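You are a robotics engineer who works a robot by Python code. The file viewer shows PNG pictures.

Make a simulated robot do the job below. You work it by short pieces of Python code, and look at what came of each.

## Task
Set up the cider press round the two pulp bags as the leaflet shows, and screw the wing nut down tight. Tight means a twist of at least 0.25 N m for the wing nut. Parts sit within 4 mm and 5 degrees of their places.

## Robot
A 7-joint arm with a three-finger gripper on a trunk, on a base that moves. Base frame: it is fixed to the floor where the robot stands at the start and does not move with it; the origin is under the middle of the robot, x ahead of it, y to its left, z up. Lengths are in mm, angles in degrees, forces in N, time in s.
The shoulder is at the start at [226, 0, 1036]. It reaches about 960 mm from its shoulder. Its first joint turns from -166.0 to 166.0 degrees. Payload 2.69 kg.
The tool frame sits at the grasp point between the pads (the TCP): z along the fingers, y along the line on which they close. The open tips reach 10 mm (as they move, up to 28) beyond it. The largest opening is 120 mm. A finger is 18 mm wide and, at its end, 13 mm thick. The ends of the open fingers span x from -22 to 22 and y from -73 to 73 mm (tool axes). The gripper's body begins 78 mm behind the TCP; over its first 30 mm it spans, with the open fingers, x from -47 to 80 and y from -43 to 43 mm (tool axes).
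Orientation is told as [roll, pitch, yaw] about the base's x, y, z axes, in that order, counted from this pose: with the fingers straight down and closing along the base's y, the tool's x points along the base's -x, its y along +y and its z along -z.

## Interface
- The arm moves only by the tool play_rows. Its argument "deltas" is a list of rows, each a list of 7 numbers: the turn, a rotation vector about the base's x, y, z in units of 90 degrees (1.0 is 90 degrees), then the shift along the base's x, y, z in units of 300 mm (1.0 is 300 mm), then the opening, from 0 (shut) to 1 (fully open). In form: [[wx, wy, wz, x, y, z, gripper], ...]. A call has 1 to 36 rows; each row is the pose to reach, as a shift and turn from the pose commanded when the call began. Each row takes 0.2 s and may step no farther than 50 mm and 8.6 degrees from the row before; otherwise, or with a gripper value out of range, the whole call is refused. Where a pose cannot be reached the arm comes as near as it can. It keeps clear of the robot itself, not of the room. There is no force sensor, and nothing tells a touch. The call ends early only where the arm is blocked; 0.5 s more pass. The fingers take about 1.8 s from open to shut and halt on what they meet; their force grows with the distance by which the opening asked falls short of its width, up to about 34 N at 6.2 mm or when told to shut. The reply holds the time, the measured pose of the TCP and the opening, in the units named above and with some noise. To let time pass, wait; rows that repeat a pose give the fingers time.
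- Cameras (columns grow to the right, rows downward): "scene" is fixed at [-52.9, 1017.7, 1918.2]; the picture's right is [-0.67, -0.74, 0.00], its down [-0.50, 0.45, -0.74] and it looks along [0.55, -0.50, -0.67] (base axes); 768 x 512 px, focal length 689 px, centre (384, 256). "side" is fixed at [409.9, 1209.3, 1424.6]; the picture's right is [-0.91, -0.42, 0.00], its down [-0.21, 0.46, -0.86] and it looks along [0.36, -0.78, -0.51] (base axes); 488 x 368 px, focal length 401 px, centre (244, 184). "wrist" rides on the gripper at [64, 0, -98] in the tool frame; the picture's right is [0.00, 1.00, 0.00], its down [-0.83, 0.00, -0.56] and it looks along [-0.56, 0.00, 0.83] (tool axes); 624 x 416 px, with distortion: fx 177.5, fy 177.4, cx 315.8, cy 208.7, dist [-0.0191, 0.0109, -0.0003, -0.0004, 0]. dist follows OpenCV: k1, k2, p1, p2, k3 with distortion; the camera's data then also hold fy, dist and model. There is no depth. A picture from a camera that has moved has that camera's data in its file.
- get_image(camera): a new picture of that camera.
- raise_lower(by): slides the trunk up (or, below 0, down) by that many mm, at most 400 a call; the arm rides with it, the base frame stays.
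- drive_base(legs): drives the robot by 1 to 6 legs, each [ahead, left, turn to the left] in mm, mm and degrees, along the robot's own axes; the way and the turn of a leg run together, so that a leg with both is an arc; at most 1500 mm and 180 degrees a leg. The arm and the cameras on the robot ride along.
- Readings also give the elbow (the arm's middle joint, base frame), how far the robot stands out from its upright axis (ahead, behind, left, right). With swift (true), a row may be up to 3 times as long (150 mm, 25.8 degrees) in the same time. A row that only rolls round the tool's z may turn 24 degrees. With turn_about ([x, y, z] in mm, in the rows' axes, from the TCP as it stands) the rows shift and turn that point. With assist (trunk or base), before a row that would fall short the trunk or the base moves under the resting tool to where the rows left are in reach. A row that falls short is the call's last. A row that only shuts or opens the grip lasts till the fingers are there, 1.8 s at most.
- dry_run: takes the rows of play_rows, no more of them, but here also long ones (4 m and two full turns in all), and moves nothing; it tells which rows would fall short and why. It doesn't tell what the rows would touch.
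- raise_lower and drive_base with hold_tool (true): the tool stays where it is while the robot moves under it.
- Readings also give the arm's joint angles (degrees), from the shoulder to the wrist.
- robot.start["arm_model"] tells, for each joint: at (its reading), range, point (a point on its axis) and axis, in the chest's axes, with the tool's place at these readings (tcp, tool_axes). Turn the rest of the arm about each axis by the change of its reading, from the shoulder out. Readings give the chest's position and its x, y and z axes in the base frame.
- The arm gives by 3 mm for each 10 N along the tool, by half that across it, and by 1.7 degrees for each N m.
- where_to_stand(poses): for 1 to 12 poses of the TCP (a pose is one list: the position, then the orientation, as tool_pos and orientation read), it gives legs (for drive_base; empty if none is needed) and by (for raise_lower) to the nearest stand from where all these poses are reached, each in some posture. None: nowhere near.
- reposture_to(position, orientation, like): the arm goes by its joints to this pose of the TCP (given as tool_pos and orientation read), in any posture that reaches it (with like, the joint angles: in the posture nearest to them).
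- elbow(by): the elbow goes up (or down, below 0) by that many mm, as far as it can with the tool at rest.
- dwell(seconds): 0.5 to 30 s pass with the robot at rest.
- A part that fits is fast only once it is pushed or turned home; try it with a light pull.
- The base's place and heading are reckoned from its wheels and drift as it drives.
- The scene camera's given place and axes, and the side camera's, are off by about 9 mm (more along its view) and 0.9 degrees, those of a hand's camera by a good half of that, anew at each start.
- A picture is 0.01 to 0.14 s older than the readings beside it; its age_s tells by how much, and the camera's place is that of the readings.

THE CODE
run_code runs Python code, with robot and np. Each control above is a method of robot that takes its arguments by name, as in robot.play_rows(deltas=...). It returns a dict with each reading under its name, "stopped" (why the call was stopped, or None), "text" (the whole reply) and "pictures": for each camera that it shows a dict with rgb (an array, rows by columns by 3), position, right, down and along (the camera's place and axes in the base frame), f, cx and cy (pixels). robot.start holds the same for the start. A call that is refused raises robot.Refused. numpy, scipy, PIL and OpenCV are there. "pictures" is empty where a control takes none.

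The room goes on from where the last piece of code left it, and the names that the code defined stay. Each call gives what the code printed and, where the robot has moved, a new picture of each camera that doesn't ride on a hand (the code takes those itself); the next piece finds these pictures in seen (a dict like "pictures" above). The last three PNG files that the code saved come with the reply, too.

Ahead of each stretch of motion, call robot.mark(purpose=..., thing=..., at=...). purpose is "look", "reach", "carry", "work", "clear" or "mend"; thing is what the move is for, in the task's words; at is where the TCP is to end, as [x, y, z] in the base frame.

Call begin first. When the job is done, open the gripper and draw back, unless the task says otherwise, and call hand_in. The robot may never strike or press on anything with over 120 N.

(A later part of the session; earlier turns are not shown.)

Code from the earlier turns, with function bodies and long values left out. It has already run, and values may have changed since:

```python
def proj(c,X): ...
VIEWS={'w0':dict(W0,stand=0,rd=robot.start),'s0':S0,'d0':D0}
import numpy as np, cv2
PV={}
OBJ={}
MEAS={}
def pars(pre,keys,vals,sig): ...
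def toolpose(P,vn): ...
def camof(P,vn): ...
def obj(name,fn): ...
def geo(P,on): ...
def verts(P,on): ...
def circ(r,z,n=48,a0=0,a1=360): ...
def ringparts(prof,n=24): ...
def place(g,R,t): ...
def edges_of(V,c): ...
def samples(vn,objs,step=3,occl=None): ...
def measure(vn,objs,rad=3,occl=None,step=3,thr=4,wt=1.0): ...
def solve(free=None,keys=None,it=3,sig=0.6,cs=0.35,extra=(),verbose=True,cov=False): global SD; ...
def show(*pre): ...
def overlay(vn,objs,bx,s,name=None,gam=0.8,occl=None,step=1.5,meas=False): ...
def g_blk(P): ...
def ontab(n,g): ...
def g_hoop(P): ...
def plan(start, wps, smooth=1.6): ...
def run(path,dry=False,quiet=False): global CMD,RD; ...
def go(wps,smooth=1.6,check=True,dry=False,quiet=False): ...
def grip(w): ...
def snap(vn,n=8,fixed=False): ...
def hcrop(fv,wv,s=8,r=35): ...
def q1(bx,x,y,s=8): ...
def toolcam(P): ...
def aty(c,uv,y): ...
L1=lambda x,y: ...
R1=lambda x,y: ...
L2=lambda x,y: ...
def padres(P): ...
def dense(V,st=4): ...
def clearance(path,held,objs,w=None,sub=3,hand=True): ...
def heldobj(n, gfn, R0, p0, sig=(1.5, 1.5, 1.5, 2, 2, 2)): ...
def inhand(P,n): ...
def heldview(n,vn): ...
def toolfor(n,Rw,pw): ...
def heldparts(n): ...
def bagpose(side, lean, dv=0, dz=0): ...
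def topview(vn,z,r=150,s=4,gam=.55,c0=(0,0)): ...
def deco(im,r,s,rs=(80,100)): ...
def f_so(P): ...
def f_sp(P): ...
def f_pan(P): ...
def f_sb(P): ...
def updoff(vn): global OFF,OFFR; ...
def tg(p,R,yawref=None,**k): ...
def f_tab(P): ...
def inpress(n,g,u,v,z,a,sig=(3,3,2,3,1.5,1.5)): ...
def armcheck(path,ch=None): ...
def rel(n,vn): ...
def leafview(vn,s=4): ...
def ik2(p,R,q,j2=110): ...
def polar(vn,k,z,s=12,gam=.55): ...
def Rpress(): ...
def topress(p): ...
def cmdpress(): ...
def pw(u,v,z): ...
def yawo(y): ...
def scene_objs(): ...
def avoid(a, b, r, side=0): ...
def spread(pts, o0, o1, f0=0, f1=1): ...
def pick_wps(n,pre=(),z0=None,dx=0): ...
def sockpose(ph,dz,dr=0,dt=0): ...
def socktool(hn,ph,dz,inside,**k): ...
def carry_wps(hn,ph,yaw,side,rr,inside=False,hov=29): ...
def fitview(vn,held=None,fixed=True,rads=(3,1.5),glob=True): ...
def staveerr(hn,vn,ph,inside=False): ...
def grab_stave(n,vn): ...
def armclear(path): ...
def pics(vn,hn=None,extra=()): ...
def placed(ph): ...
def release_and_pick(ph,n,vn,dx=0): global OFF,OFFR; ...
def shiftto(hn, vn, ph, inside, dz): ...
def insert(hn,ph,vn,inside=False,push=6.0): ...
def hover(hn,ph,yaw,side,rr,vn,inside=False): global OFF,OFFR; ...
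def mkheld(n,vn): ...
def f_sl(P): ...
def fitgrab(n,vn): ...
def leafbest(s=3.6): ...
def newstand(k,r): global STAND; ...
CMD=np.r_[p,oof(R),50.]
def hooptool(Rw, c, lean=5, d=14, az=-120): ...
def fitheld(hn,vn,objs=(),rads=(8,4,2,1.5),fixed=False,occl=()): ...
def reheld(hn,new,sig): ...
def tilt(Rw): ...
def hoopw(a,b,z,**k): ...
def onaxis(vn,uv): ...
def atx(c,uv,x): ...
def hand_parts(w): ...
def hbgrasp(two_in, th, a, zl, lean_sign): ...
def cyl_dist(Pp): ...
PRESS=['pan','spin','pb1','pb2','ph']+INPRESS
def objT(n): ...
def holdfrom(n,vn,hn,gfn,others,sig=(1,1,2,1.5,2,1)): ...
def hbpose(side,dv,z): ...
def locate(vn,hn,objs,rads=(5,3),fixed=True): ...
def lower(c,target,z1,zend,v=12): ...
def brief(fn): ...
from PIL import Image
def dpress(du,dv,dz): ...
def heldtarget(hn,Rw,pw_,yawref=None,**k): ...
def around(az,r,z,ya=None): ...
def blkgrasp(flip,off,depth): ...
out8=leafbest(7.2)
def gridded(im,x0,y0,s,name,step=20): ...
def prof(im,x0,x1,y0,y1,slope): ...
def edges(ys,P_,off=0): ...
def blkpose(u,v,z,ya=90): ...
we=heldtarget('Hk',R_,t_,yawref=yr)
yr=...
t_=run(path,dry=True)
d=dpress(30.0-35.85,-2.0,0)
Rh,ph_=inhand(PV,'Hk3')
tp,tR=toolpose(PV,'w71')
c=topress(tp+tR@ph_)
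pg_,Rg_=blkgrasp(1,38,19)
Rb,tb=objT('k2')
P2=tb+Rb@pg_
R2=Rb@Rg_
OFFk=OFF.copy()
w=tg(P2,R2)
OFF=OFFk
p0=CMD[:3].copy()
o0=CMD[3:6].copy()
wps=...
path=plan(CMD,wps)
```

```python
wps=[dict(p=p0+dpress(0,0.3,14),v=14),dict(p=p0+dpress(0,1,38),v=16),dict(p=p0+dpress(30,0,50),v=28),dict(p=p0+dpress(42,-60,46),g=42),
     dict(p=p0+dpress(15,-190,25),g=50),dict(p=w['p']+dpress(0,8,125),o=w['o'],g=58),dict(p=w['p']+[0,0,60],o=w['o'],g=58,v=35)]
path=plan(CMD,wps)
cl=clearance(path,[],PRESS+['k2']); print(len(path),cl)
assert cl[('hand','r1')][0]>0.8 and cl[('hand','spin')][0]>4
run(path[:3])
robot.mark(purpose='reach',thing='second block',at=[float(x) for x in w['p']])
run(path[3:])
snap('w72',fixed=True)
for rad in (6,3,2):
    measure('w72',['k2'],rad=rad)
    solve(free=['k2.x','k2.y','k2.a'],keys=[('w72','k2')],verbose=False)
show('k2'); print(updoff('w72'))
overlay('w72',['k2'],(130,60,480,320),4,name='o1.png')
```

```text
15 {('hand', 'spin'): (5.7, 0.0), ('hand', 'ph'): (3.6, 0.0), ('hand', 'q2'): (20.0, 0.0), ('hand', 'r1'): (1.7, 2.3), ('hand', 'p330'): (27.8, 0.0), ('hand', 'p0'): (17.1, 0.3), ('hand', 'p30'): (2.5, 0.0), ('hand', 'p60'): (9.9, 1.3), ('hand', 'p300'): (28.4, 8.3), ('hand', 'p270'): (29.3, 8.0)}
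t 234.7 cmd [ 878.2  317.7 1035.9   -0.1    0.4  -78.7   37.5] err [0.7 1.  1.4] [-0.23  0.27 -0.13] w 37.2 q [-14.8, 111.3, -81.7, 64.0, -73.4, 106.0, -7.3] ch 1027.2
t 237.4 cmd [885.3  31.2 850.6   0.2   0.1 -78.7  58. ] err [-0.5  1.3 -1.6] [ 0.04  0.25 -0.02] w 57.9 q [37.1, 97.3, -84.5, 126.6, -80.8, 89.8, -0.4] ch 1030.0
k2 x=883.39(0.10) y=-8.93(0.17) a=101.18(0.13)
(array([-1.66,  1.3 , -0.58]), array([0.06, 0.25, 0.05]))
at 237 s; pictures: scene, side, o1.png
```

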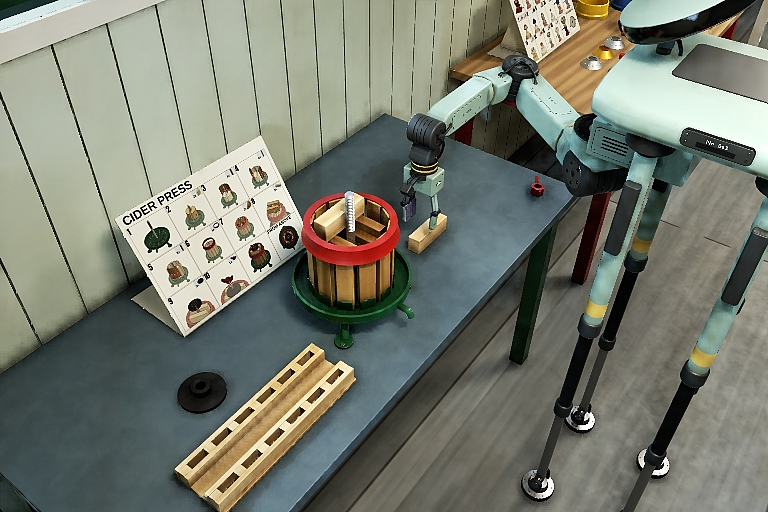

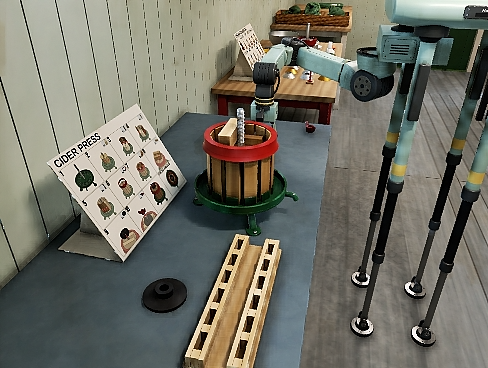

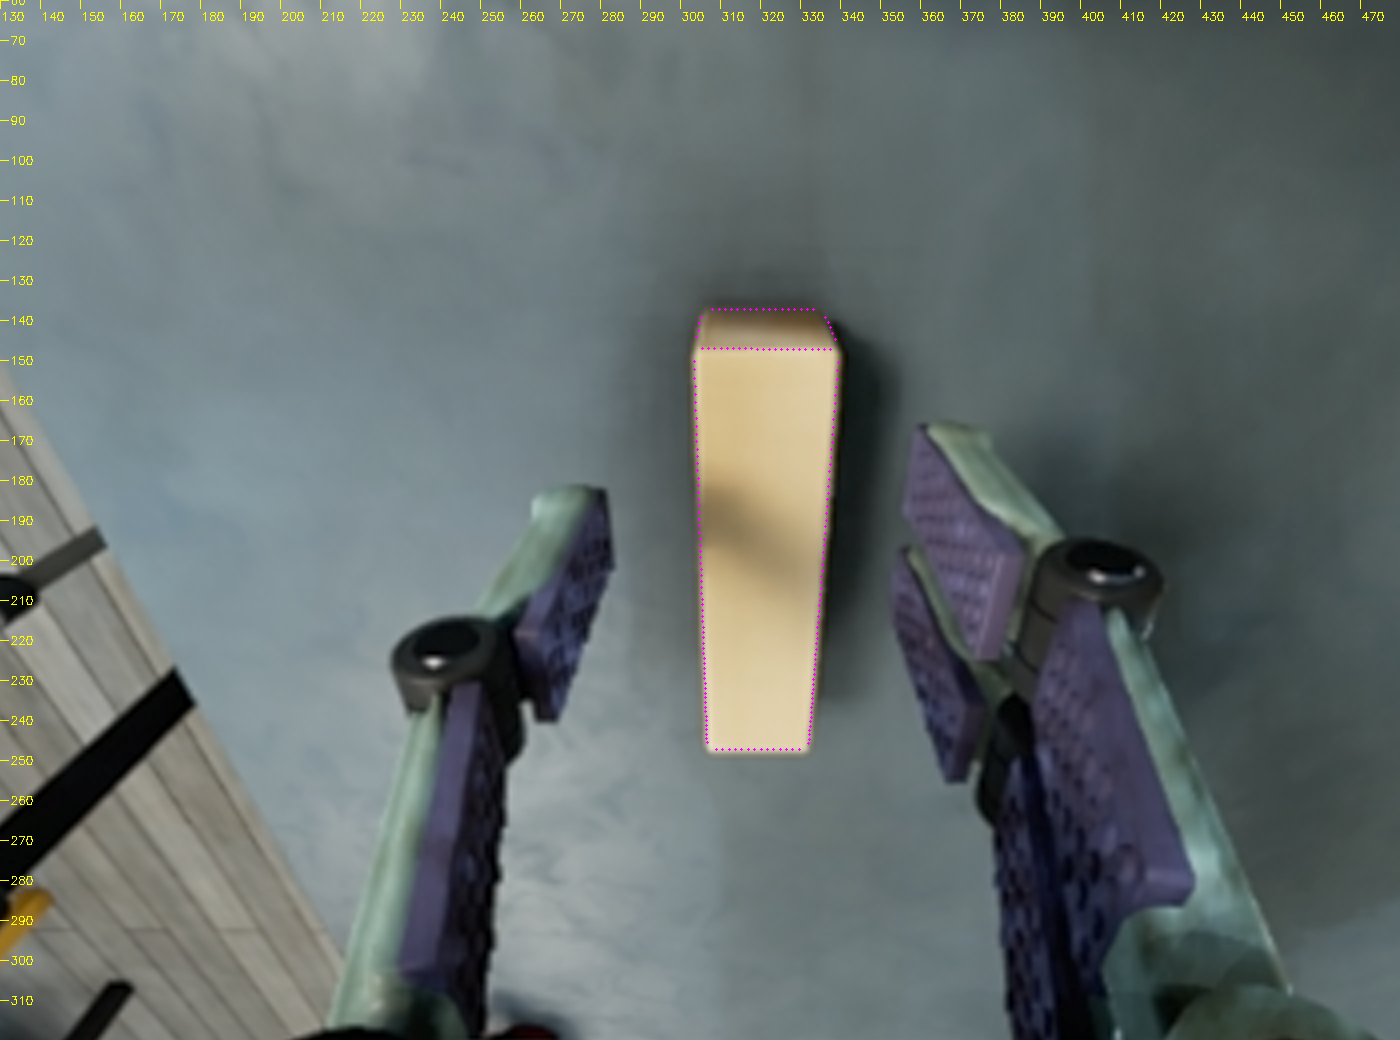

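```python
pg_,Rg_=blkgrasp(1,38,19)
Rb,tb=objT('k2'); P2=tb+Rb@pg_; R2=Rb@Rg_
w=tg(P2,R2)
robot.mark(purpose='reach',thing='second block',at=[float(x) for x in w['p']])
wps=[dict(p=w['p']+np.array([0,0,22]),o=w['o'],g=52,v=25),dict(p=w['p'],o=w['o'],g=45,v=13)]
path=plan(CMD,wps); print(clearance(path,[],['k2','ph','p270']))
run(path); grip(0)
snap('w73',fixed=True)
holdfrom('k2','w73','Hl',g_blk,[])
print(inhand(PV,'Hl'))
overlay('w73',['Hl@w73'],(180,80,480,330),4,name='o1.png')
```

```text
{('hand', 'k2'): (5.6, 4.7)}
t 239.2 cmd [888.1  29.6 791.2   0.2  -0.1 -79.   45. ] err [-0.5 -0.3 -0.5] [-0.33  0.18 -0.13] w 44.4 q [37.0, 93.8, -92.7, 127.1, -88.6, 85.8, 0.1] ch 1030.0
t 240.0 cmd [888.1  29.6 791.2   0.2  -0.1 -79.    0. ] err [-0.4 -0.2 -0.6] [-0.33  0.18 -0.13] w 34.0 q [36.9, 93.8, -92.7, 127.1, -88.6, 85.8, 0.1] ch 1030.0
off (array([-1.28,  0.17, -0.16]), array([-0.22,  0.2 , -0.01])) part [ -16.27 -295.62  740.55] [-0.56  0.24] was [ -15.98 -294.92  739.21]
Hl rx=0.23(0.46) ry=-0.56(0.16) rz=0.05(0.11) x=-0.20(0.13) y=-0.04(0.18) z=-0.97(0.34)
(array([[ 1., -0.,  0.],
       [-0., -1.,  0.],
       [ 0., -0., -1.]]), array([-37.26,  -0.4 ,  50.64]))
at 240 s; pictures: scene, side, o1.png
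```

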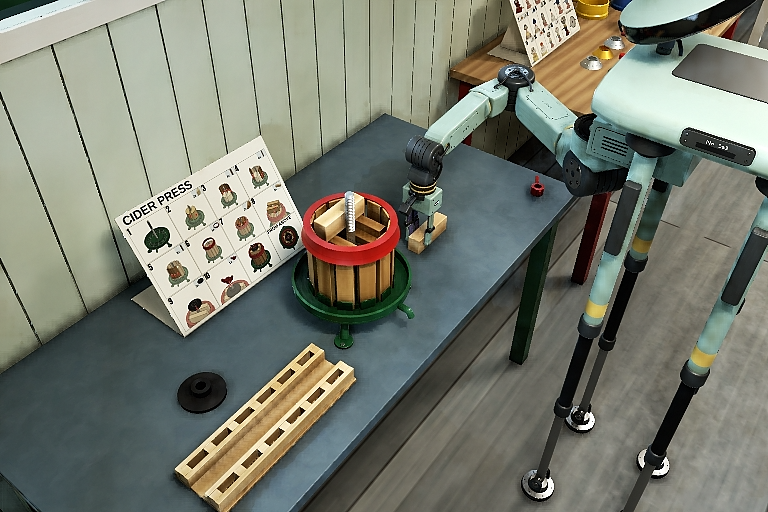

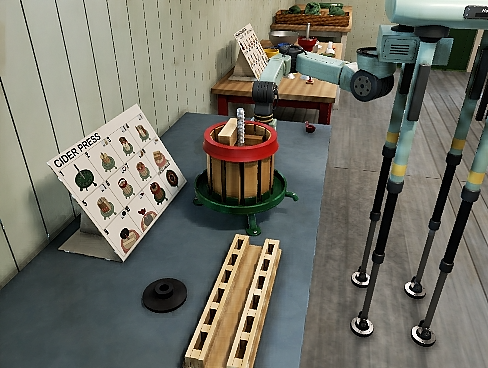

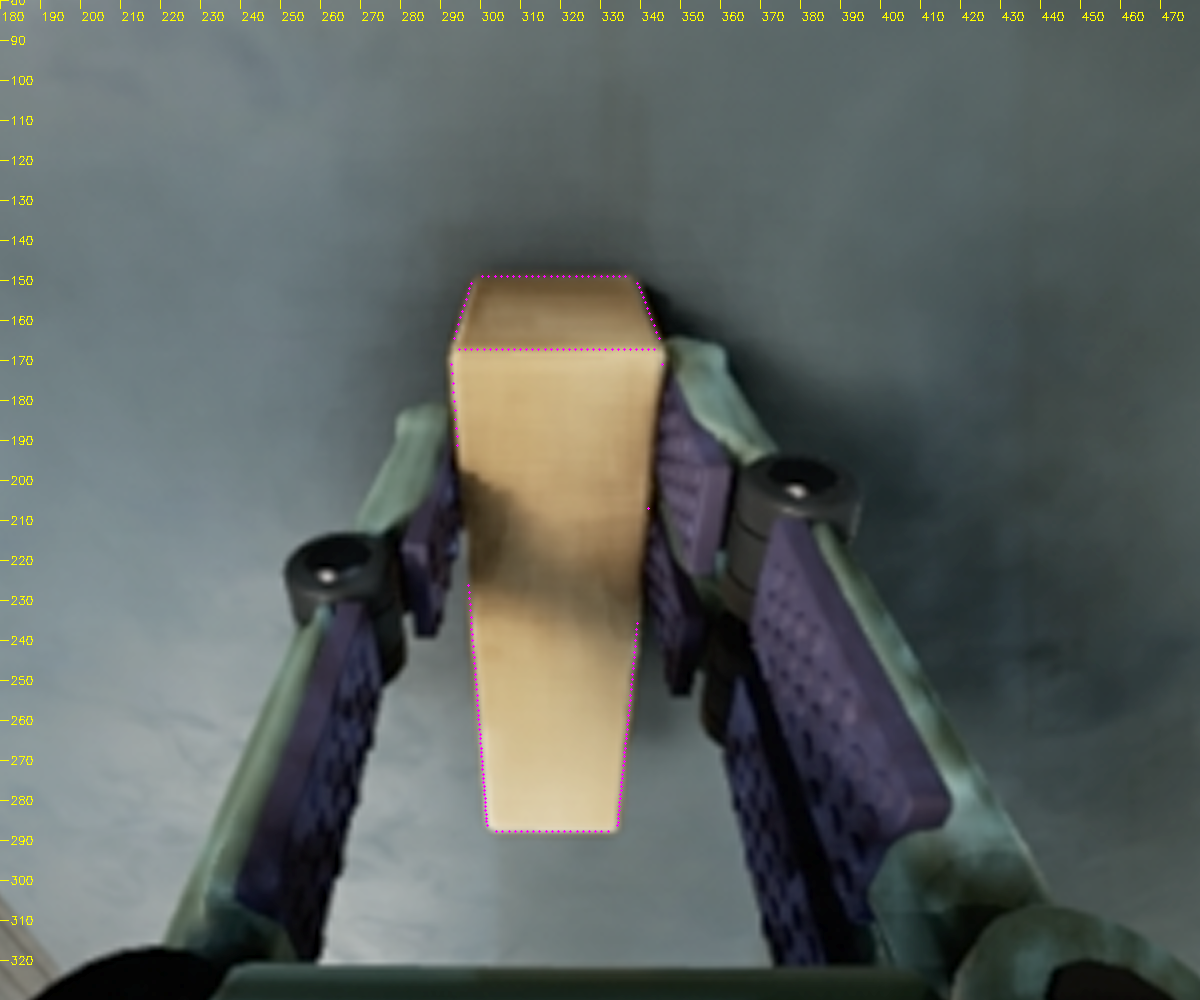

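```python
OFF=np.array([-0.3,1.2,0.7])
p0=CMD[:3].copy(); o0=CMD[3:6].copy()
wps=[dict(p=p0+np.array([0,0,45]),v=25),dict(p=p0+dpress(-15,15,160))]
yr=-80
for u,v,z,ya in [(-55,-215,997,90),(-74,-105,1010,90),(-66,-10,1006,90),(-46,3,999,90),(-35,0,992,90)]:
    R_,t_=blkpose(u,v,z,ya); q=heldtarget('Hl',R_,t_,yawref=yr); yr=q['o'][2]; wps.append(q)
wps[-1]['v']=8; wps[-2]['v']=18
path=plan(CMD,wps); print(len(path))
cl=clearance(path,heldparts('Hl'),['spin','ph','r1'],w=34); print(cl)
print(clearance(path[:-3],heldparts('Hl'),['spin','ph','r1'],w=34))
R_,t_=blkpose(-30.5,0,957.4); we=heldtarget('Hl',R_,t_,yawref=yr)
t_=run(path,dry=True); print(t_); assert 'every row' in t_ and min(v[0] for v in cl.values())>4
robot.mark(purpose='carry',thing='second block',at=[float(x) for x in we['p']])
run(path)
snap('w74',fixed=True)
reheld('Hl','Hl1',(0.7,1.5,0.7,0.5,0.5,0.7))
locate('w74','Hl1',['ph','spin','q1','q2','r1'])
overlay('w74',['Hl1@w74','ph','spin','q1','q2','r1'],(180,60,540,330),4,name='o1.png')
```

```text
17
{('held', 'ph'): (9.0, 17.0), ('hand', 'spin'): (4.2, 17.0), ('held', 'spin'): (7.8, 17.0), ('hand', 'r1'): (17.3, 17.0)}
{('held', 'ph'): (18.1, 14.0), ('hand', 'spin'): (10.5, 14.0), ('held', 'spin'): (24.6, 14.0)}
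every row is in reach
t 243.6 cmd [ 811.1  314.4 1042.1    0.5    0.4  -78.8    0. ] err [-0.5  2.   1. ] [-0.24 -0.07 -0.3 ] w 34.0 q [-14.6, 114.8, -82.8, 74.3, -68.1, 102.6, 3.1] ch 1030.2
part [-34.77   0.95 993.17] tilt [ 0.18 -0.54] yaw 89.88 off (array([-0.52,  1.78,  1.64]), array([-0.09, -0.14, -0.2 ]))
Hl1 rx=-0.18(0.36) ry=0.11(0.15) rz=-0.07(0.09) x=0.18(0.12) y=-0.08(0.14) z=-0.35(0.27)
w74 rx=0.06(0.08) ry=-0.06(0.08) rz=-0.04(0.08) x=0.73(0.14) y=-0.09(0.13) z=-0.24(0.17)
at 244 s; pictures: scene, side, o1.png
```

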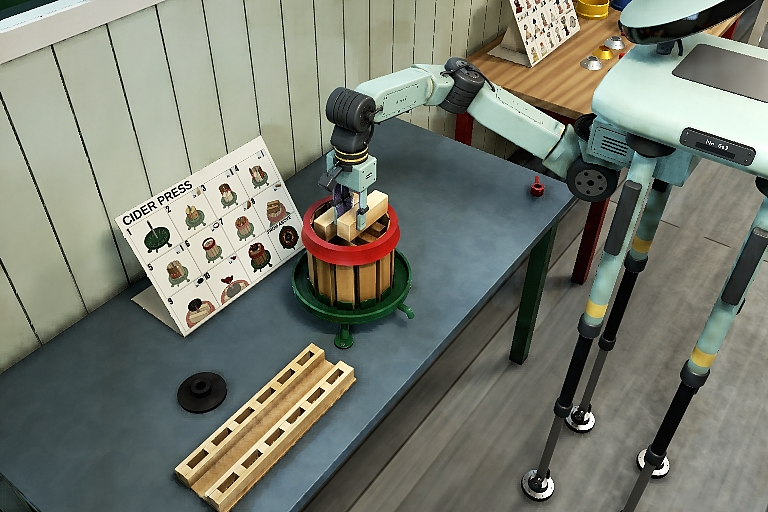

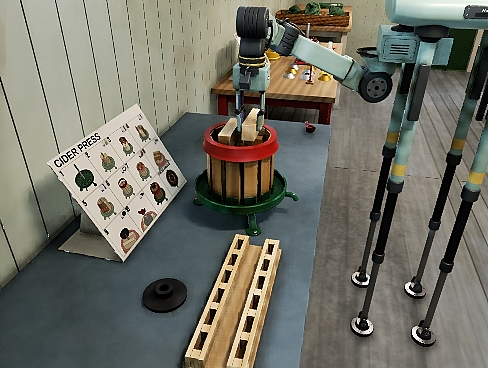

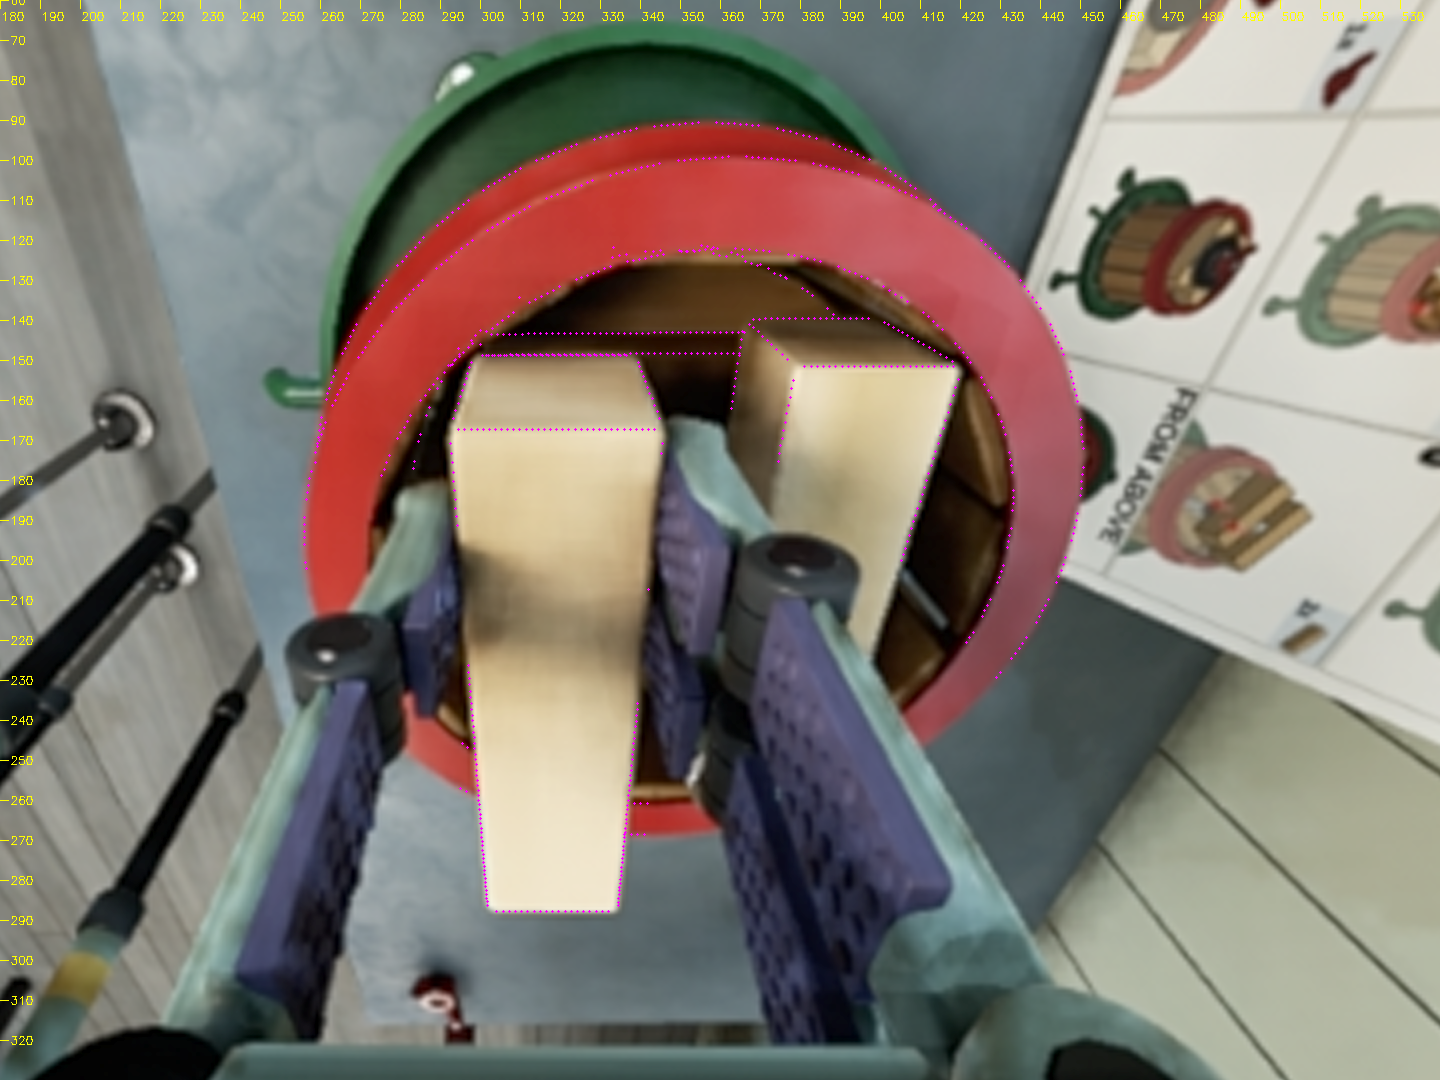

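```python
p0=CMD[:3].copy()
d=dpress(5.0,-0.1,0)
wps=[dict(p=p0+d*0.8+np.array([0,0,-2]),n=1),dict(p=p0+d+np.array([0,0,-5]),n=1),dict(p=p0+d+np.array([0,0,-20]),v=8),dict(p=p0+d+np.array([0,0,958.5-993.17]),v=6)]
path=plan(CMD,wps,smooth=1.0); print(len(path)); print(clearance(path,heldparts('Hl1'),PRESS,w=34))
run(path)
snap('w75',fixed=True)
reheld('Hl1','Hl2',(0.7,1.5,0.7,0.5,0.5,0.7))
locate('w75','Hl2',['ph','spin','q1','q2','r1'])
overlay('w75',['Hl2@w75','ph','spin','q1','q2','r1'],(180,60,540,330),4,name='o1.png')
```

```text
8
{('hand', 'spin'): (3.3, 8.0), ('hand', 'r1'): (10.6, 8.0), ('held', 'spin'): (3.0, 7.0), ('held', 'ph'): (2.5, 6.7), ('held', 'p270'): (17.7, 8.0), ('held', 'p240'): (3.3, 7.0), ('held', 'p90'): (15.6, 0.0), ('held', 'p210'): (11.0, 2.0), ('held', 'p180'): (28.8, 0.0), ('held', 'p150'): (11.6, 2.0), ('held', 'p120'): (2.4, 6.3), ('held', 'r1'): (26.0, 3.3), ('hand', 'ph'): (4.7, 7.3), ('held', 'q1'): (0.6, 8.0), ('hand', 'p180'): (19.0, 7.7), ('hand', 'p150'): (5.6, 7.0), ('hand', 'p120'): (11.6, 7.3), ('held', 'q2'): (2.3, 8.0), ('hand', 'p60'): (24.2, 8.0), ('hand', 'p90'): (21.4, 8.0), ('hand', 'q2'): (24.6, 8.0)}
t 245.5 cmd [ 816.   315.3 1007.4    0.5    0.4  -78.8    0. ] err [1.2 0.  1.7] [-0.22 -0.17 -0.4 ] w 34.0 q [-13.3, 112.3, -84.4, 77.3, -69.8, 99.7, 3.6] ch 1030.3
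part [-28.24  -0.22 958.76] tilt [ 0.02 -0.88] yaw 89.75 off (array([1.09, 1.06, 1.66]), array([-0.18, -0.2 , -0.33]))
Hl2 rx=-0.29(0.40) ry=-0.05(0.15) rz=-0.00(0.10) x=0.09(0.12) y=-0.10(0.14) z=-0.14(0.29)
w75 rx=-0.01(0.06) ry=-0.04(0.07) rz=-0.09(0.08) x=0.84(0.09) y=0.53(0.08) z=-0.34(0.12)
at 245 s; pictures: scene, side, o1.png
```

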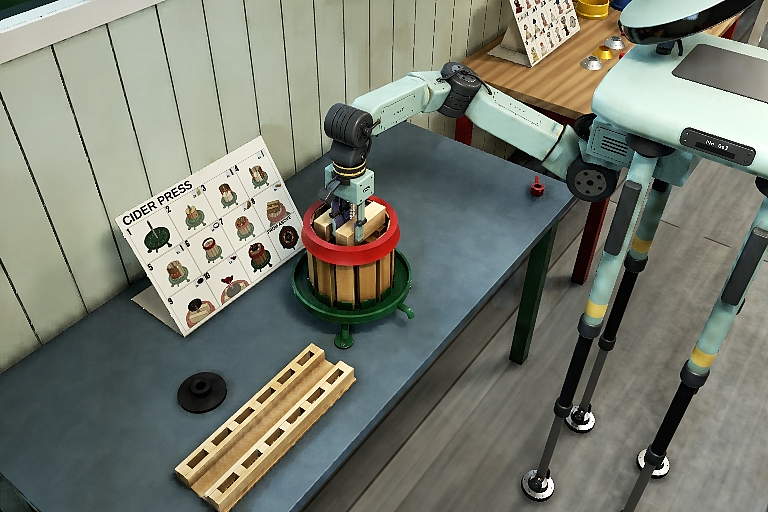

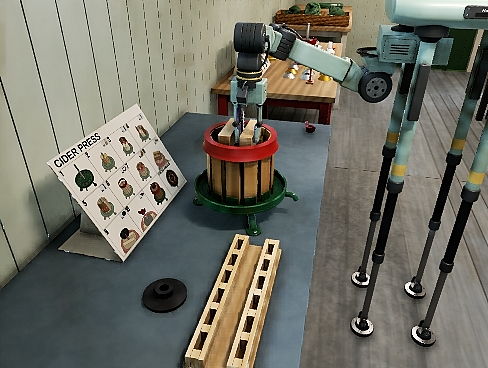

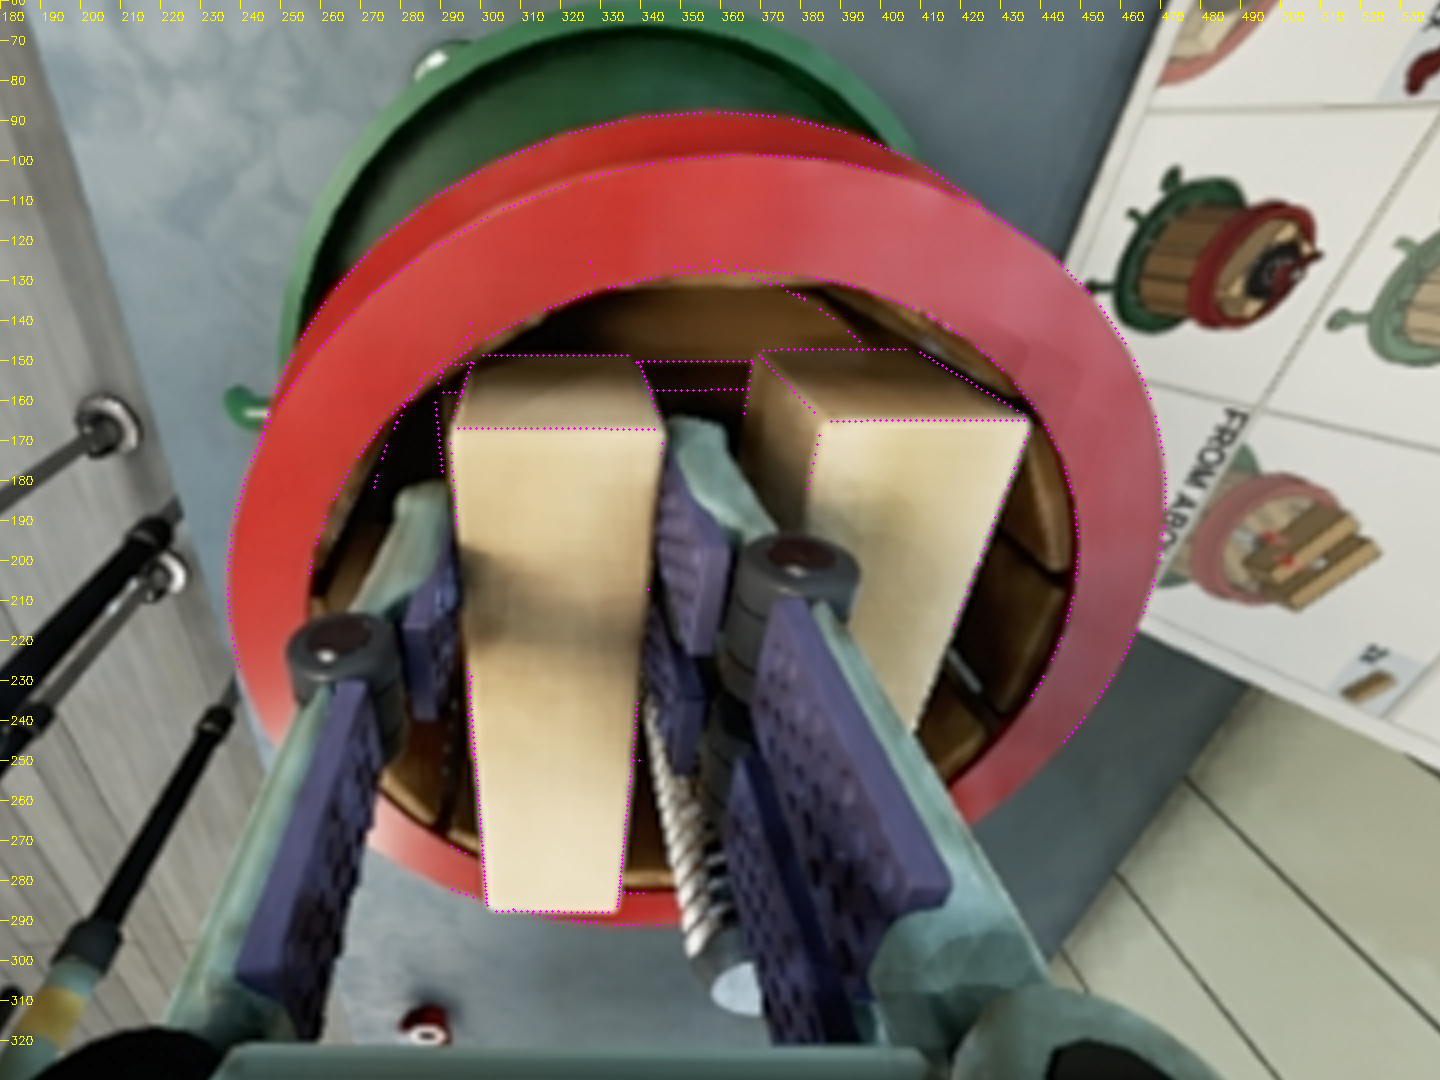

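```python
p0=CMD[:3].copy()
go([dict(p=p0+dpress(-1.5,0,-0.2),n=1),dict(p=p0+dpress(-1.6,0.1,-1.1),n=1)],smooth=0.3)
robot.mark(purpose='clear',thing='second block',at=[float(x) for x in CMD[:3]+np.array([0,0,40])])
grip(37.6)
snap('w76',fixed=True)
reheld('Hl2','Hl3',(1,2,2,2,2,3))
locate('w76','Hl3',['ph','spin','q1','q2','r1'])
Rh,ph_=inhand(PV,'Hl3'); tp,tR=toolpose(PV,'w76'); c=topress(tp+tR@ph_); print(c)
inpress('r2',g_blk,c[0],c[1],c[2]-PV['pr.zf'],90,(1,1,1,1,0.7,0.7))
PRESS.append('r2')
overlay('w76',['r2','ph','spin','q1','q2','r1'],(180,60,540,330),4,name='o1.png')
# where the plate shows in earlier pictures
res_=[]
for vn in VIEWS:
    if vn[0]!='w': continue
    c_=camof(PV,vn); X=np.array([[843,688,755.]]); dd_=(X[0]-c_['position'])
    if dd_@c_['along']<0.45*np.linalg.norm(dd_): continue
    uv=proj(c_,X)[0]
    if 20<uv[0]<604 and 20<uv[1]<320: res_.append((round(np.linalg.norm(dd_)),vn,uv.round().tolist()))
print(sorted(res_)[:20])
res_=[]
for vn in VIEWS:
    if vn[0]!='w': continue
    c_=camof(PV,vn); X=np.array([[821,-384,755.]]); dd_=(X[0]-c_['position'])
    if dd_@c_['along']<0.45*np.linalg.norm(dd_): continue
    uv=proj(c_,X)[0]
    if 20<uv[0]<604 and 20<uv[1]<320: res_.append((round(np.linalg.norm(dd_)),vn,uv.round().tolist()))
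print(sorted(res_)[:20])
```

```text
t 246.4 cmd [ 814.4  315.1 1006.3    0.5    0.4  -78.8    0. ] err [-0.6  1.3  1.9] [-0.53 -0.13 -0.1 ] w 34.0 q [-13.6, 112.3, -84.5, 77.2, -69.6, 99.9, 3.6] ch 1030.3
t 247.2 cmd [ 814.4  315.1 1006.3    0.5    0.4  -78.8   37.6] err [-1.4  2.1 -0. ] [ 0.02  0.18 -0.1 ] w 37.3 q [-13.0, 112.1, -84.2, 78.0, -69.8, 99.2, 3.8] ch 1030.2
part [-30.76   0.11 957.84] tilt [-0.55 -0.66] yaw 90.27 off (array([0.01, 1.43, 0.95]), array([0.15, 0.03, 0.01]))
Hl3 rx=0.06(0.43) ry=-0.95(0.15) rz=-0.19(0.09) x=0.16(0.12) y=-0.07(0.13) z=-0.52(0.29)
w76 rx=0.02(0.06) ry=-0.14(0.07) rz=-0.06(0.08) x=1.60(0.09) y=-0.16(0.08) z=0.39(0.12)
[-30.76   0.11 957.84]
[(287, 'w19', [426.0, 102.0]), (293, 'w16', [441.0, 35.0]), (296, 'w22', [410.0, 151.0]), (314, 'w34', [398.0, 189.0]), (332, 'w31', [490.0, 103.0]), (334, 'w28', [527.0, 31.0]), (339, 'w37', [465.0, 154.0]), (346, 'w46', [390.0, 218.0]), (359, 'w40', [446.0, 190.0]), (387, 'w43', [435.0, 219.0]), (439, 'w24', [554.0, 29.0]), (462, 'w23', [527.0, 37.0]), (469, 'w36', [472.0, 181.0]), (487, 'w36a', [462.0, 176.0]), (490, 'w35', [460.0, 174.0]), (506, 'w64', [87.0, 33.0]), (511, 'w49', [402.0, 249.0]), (527, 'w49a', [398.0, 242.0]), (528, 'w48', [399.0, 241.0]), (530, 'w47', [383.0, 237.0])]
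[(383, 'w51', [251.0, 27.0]), (456, 'w1', [279.0, 75.0]), (505, 'w67', [559.0, 265.0]), (512, 'w2', [302.0, 296.0]), (608, 'w6', [381.0, 315.0]), (641, 'w0', [231.0, 225.0]), (674, 'w50', [111.0, 209.0]), (683, 'w30', [583.0, 212.0]), (688, 'w55', [56.0, 232.0]), (688, 'w56', [62.0, 231.0]), (697, 'w29', [565.0, 205.0]), (704, 'w54', [80.0, 224.0]), (733, 'w27', [444.0, 291.0]), (738, 'w39', [204.0, 298.0]), (747, 'w26', [439.0, 281.0]), (752, 'w38', [209.0, 289.0]), (783, 'w14', [346.0, 320.0]), (796, 'w13', [343.0, 312.0]), (804, 'w41', [301.0, 312.0]), (807, 'w9', [583.0, 197.0])]
at 247 s; pictures: scene, side, o1.png
```

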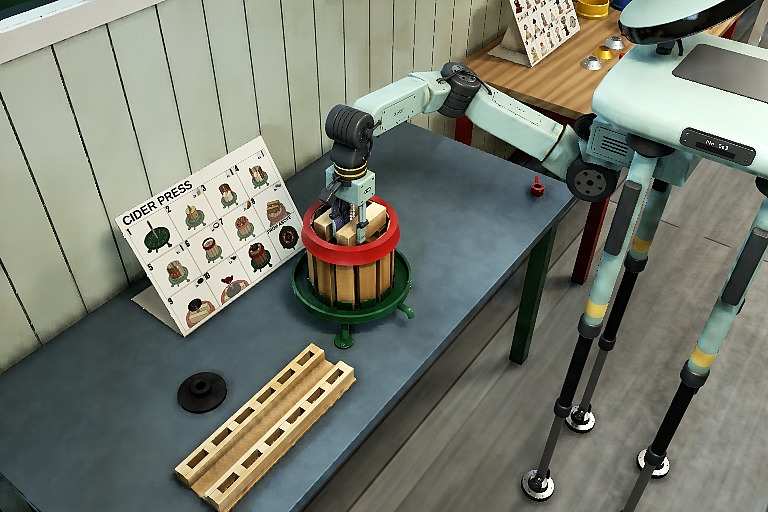

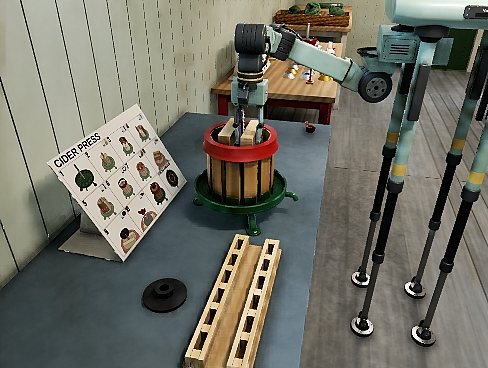

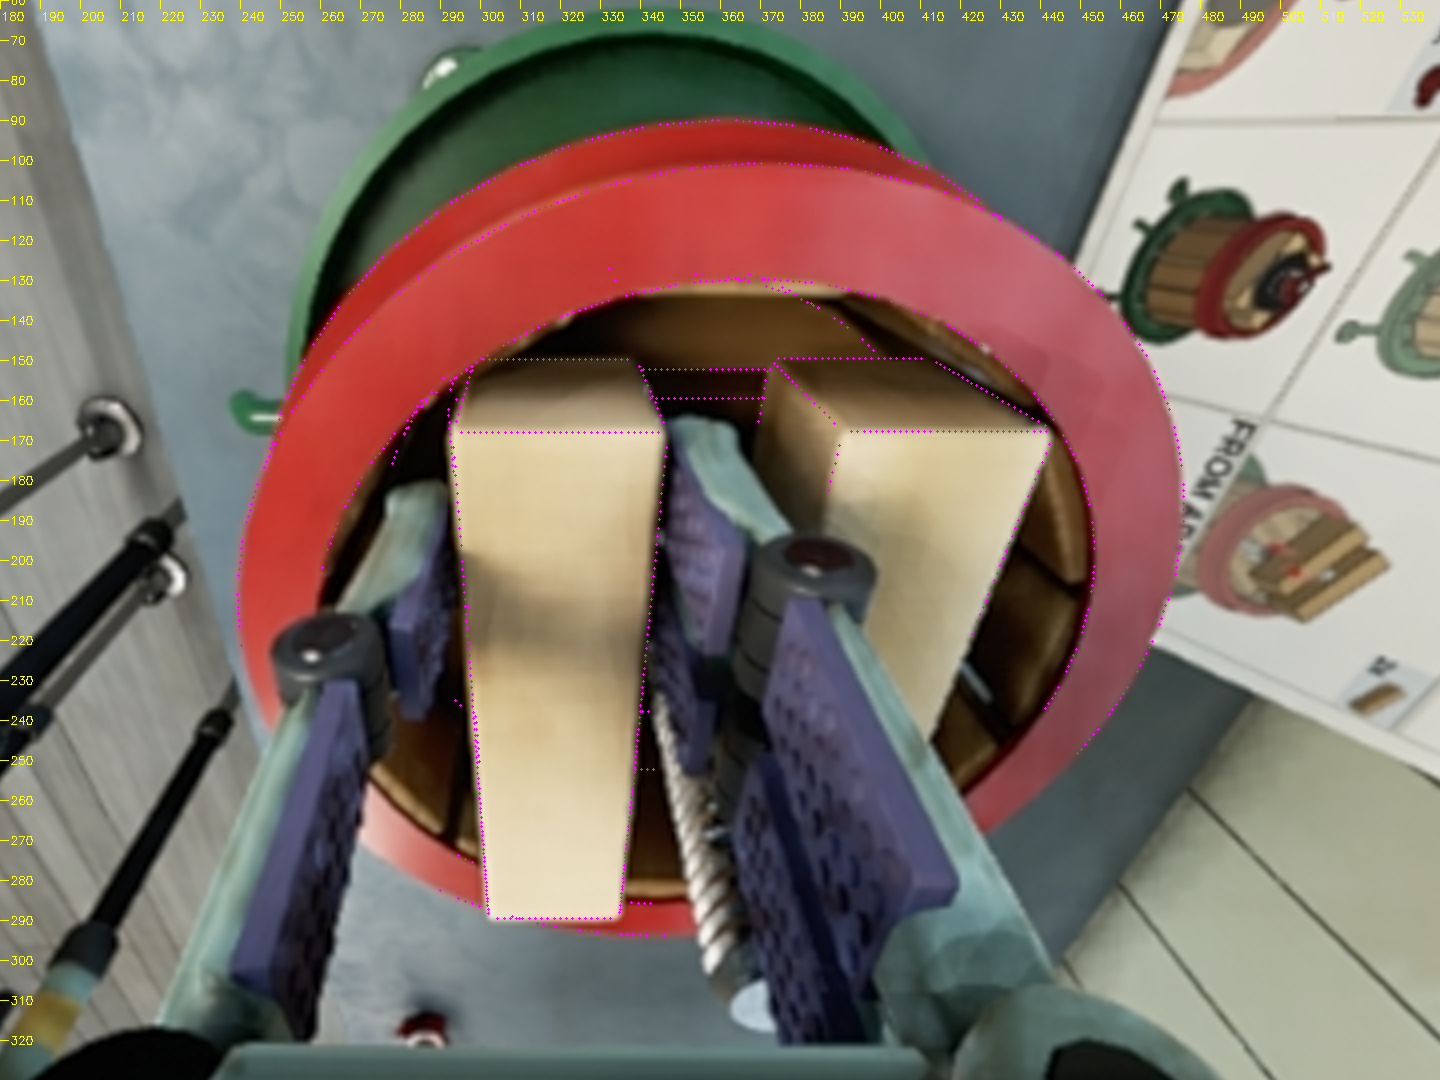

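```python
def tile(vns,X,half,s,gam=0.6,cols=4):
    T_=[]
    for vn in vns:
        uv=proj(camof(PV,vn),np.array([X],float))[0]; im=VIEWS[vn]['rgb']
        M=np.array([[s,0,-(uv[0]-half)*s+ (s-1)/2],[0,s,-(uv[1]-half)*s+(s-1)/2]],float)
        t=cv2.warpAffine(im.astype(np.float32),M,(int(2*half*s),int(2*half*s)),flags=cv2.INTER_CUBIC)
        t=np.ascontiguousarray((np.clip(t/255,0,1)**gam*255).astype(np.uint8))
        cv2.putText(t,'%s %.1f %.1f'%(vn,uv[0]-half,uv[1]-half),(5,20),0,0.6,(255,255,0),1); T_.append(t)
    while len(T_)%cols: T_.append(T_[0]*0)
    return np.vstack([np.hstack(T_[i:i+cols]) for i in range(0,len(T_),cols)])
Image.fromarray(tile(['w19','w16','w22','w34','w31','w46','s76','d76'],[843,688,750],44,4.4,0.5)).save('o1.png')
Image.fromarray(tile(['w51','w1','w67','w2','w72','w74','s76','d76'],[821,-384,757],24,8,0.6)).save('o2.png')
```

```text
at 247 s; pictures: o1.png, o2.png
```

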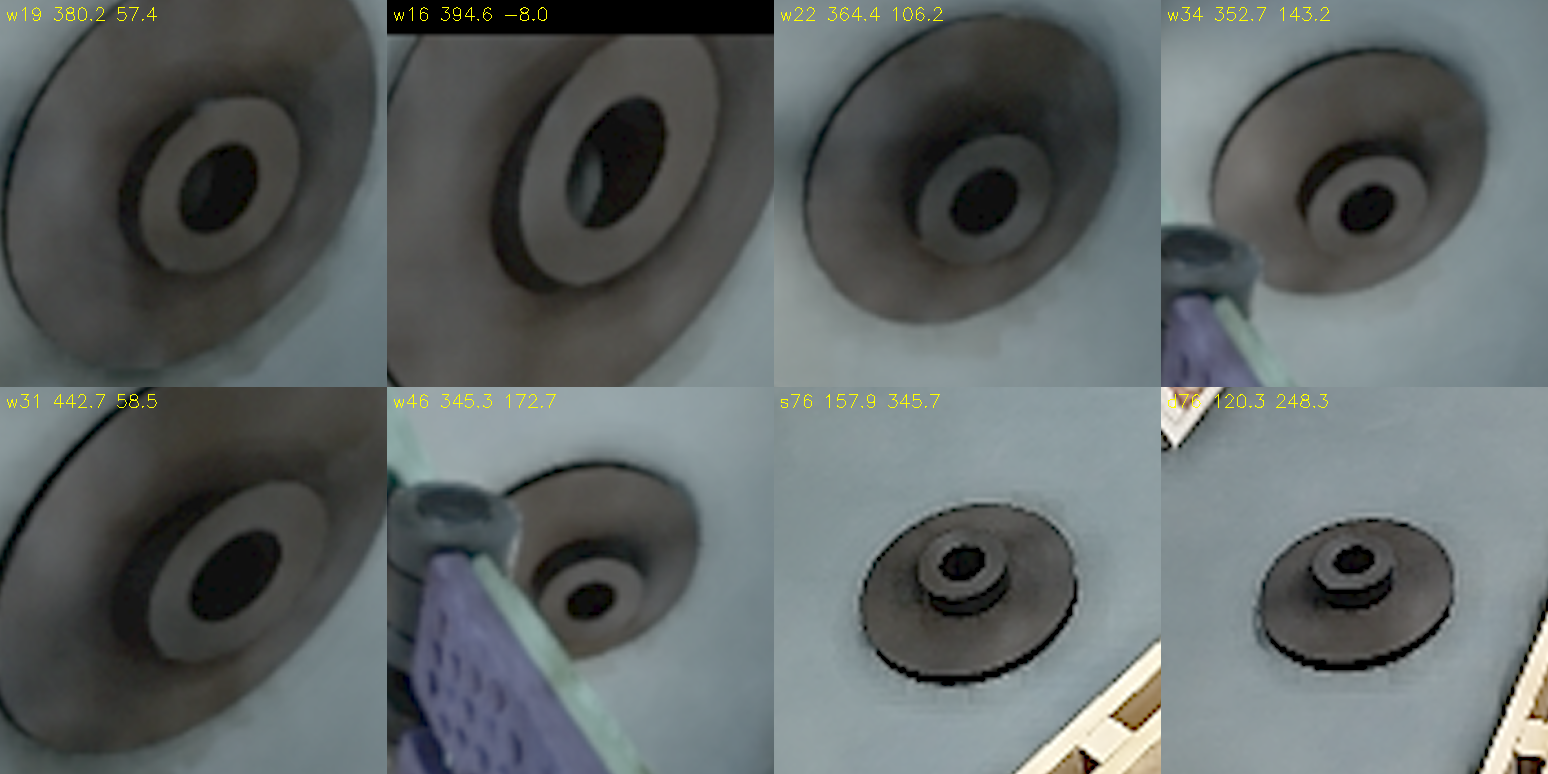

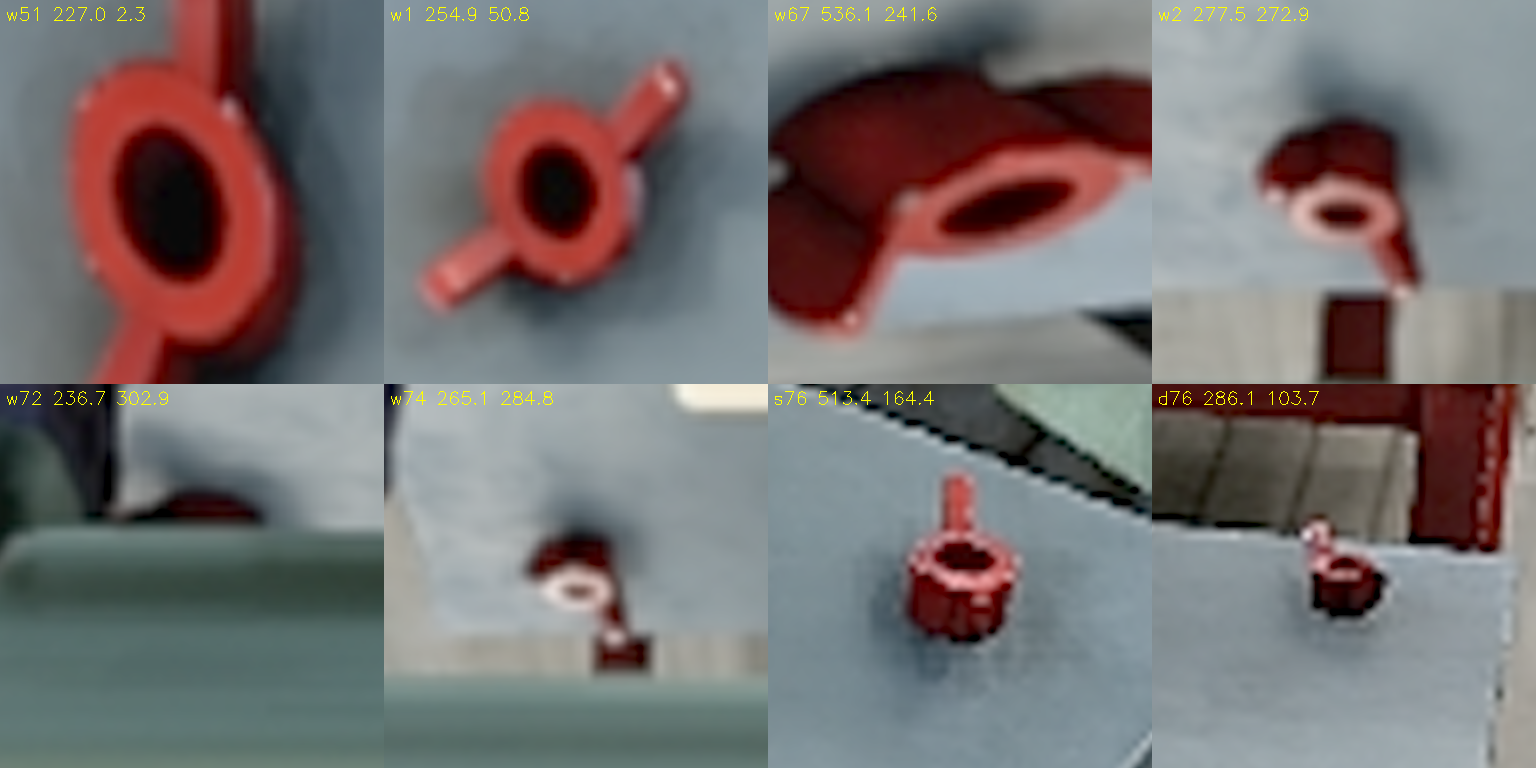

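```python
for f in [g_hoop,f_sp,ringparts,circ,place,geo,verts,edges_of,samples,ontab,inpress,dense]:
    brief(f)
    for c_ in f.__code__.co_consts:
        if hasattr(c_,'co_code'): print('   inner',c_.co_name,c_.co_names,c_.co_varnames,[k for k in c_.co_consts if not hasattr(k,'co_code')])
g=g_hoop(PV); print({k:[np.shape(x) for x in v][:6] for k,v in g.items()})
g=OBJ['spin'](PV); print({k:[np.shape(x) for x in v][:6] for k,v in g.items()})
print(circ(5,1,4))
print(ringparts([(1,0),(2,0),(2,1),(1,1)],4)[0])
```

```text
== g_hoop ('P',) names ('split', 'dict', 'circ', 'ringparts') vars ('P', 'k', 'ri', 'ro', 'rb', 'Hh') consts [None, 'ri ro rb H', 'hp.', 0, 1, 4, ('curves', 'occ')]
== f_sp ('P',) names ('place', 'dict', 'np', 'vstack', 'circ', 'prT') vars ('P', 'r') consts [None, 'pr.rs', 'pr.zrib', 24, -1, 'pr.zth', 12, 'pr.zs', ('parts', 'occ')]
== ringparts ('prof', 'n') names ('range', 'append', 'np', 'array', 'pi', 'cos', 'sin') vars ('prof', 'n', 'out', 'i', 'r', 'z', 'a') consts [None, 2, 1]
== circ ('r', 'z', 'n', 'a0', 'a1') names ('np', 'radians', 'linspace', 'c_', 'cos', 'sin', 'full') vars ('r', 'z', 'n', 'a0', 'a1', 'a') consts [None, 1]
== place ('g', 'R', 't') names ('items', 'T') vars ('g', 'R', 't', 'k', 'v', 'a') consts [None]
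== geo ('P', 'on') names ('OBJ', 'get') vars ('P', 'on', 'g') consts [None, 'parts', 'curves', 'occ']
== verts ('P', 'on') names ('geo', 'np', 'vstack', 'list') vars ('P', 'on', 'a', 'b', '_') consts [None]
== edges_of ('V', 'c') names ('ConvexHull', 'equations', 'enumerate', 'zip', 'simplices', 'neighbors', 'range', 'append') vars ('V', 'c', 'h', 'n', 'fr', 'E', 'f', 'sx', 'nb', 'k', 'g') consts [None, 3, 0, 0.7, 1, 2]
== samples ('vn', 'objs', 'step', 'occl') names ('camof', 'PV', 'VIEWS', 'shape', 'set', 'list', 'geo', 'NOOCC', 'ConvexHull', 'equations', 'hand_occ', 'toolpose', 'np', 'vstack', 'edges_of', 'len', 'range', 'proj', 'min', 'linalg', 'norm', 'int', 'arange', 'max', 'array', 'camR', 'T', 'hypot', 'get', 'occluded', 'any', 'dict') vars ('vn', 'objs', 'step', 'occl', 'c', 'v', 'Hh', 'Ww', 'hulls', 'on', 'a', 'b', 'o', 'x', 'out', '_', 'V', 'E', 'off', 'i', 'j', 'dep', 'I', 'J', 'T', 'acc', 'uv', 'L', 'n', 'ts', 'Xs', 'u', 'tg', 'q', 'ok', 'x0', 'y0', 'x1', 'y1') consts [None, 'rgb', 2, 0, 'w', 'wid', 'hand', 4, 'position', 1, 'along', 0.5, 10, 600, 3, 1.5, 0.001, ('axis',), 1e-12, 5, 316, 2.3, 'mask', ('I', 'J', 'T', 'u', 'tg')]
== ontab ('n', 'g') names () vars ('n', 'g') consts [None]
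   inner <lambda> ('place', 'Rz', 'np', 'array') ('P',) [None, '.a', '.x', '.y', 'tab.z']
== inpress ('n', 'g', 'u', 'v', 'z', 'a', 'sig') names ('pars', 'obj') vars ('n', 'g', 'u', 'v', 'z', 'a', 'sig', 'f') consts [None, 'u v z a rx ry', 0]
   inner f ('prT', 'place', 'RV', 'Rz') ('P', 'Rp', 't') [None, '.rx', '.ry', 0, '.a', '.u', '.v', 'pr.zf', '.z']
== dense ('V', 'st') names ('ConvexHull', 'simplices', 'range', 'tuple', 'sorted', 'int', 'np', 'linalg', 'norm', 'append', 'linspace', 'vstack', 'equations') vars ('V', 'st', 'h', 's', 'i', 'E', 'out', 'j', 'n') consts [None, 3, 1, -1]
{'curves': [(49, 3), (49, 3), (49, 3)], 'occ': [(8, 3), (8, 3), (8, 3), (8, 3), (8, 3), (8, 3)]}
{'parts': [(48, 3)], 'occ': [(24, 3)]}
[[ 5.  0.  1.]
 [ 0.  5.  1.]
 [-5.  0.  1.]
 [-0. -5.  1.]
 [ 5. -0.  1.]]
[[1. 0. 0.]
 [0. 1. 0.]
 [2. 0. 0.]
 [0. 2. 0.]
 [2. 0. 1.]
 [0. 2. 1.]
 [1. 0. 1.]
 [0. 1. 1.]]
at 247 s; pictures: none, as the robot has not moved
```

```python
def cylp(r,z0,z1,n=32): return np.vstack([circ(r,z0,n)[:-1],circ(r,z1,n)[:-1]])
pars('pl','R t rb H rh',[50,6,23,21,11.5],[5,3,5,5,3])
def g_pl(P):
    return dict(parts=[cylp(P['pl.R'],0,P['pl.t'],48),cylp(P['pl.rb'],P['pl.t'],P['pl.H'])],curves=[circ(P['pl.rh'],P['pl.H']+0.05,32)])
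pars('pt','x y a',[843,688,0],[20,20,0.01]); obj('pt',ontab('pt',g_pl))
vs_=['w19','w16','w22','w34','w31','w46','w37','w40','w28','s76','d76']
fr_=['pt.x','pt.y','pl.R','pl.t','pl.rb','pl.H','pl.rh']
for rad in (5,4,3,2,1.5):
    for vn in vs_: measure(vn,['pt'],rad=rad,step=2,thr=2)
    solve(free=fr_,keys=[(vn,'pt') for vn in vs_ if (vn,'pt') in MEAS],verbose=False)
show('pt','pl')
def tileov(vns,objs,X,half,s,gam=0.6,cols=4,occl=None):
    T_=[]
    for vn in vns:
        t=tile([vn],X,half,s,gam,1); uv=proj(camof(PV,vn),np.array([X],float))[0]
        for on,d in samples(vn,objs,1.5,occl).items():
            for u in d['u']: cv2.circle(t,(int((u[0]-uv[0]+half)*s),int((u[1]-uv[1]+half)*s)),1,(255,0,255) if 'n' not in on else (0,255,255),-1)
        T_.append(t)
    while len(T_)%cols: T_.append(T_[0]*0)
    return np.vstack([np.hstack(T_[i:i+cols]) for i in range(0,len(T_),cols)])
Image.fromarray(tileov(['w19','w16','w22','w34','w31','w46','s76','d76'],['pt'],[843,688,750],44,4.4,0.5)).save('o1.png')
Image.fromarray(tile(['w51','w67'],[821,-384,757],55,7,0.6,2)).save('o2.png')
gridded(out8[1680:1950,980:1320],0,0,4,'o3.png')
```

```text
pt x=841.07(0.08) y=688.98(0.05) a=0.00
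pl R=50.14(0.05) t=7.82(0.16) rb=19.74(0.07) H=25.69(0.15) rh=10.66(0.06)
at 247 s; pictures: o1.png, o2.png, o3.png
```

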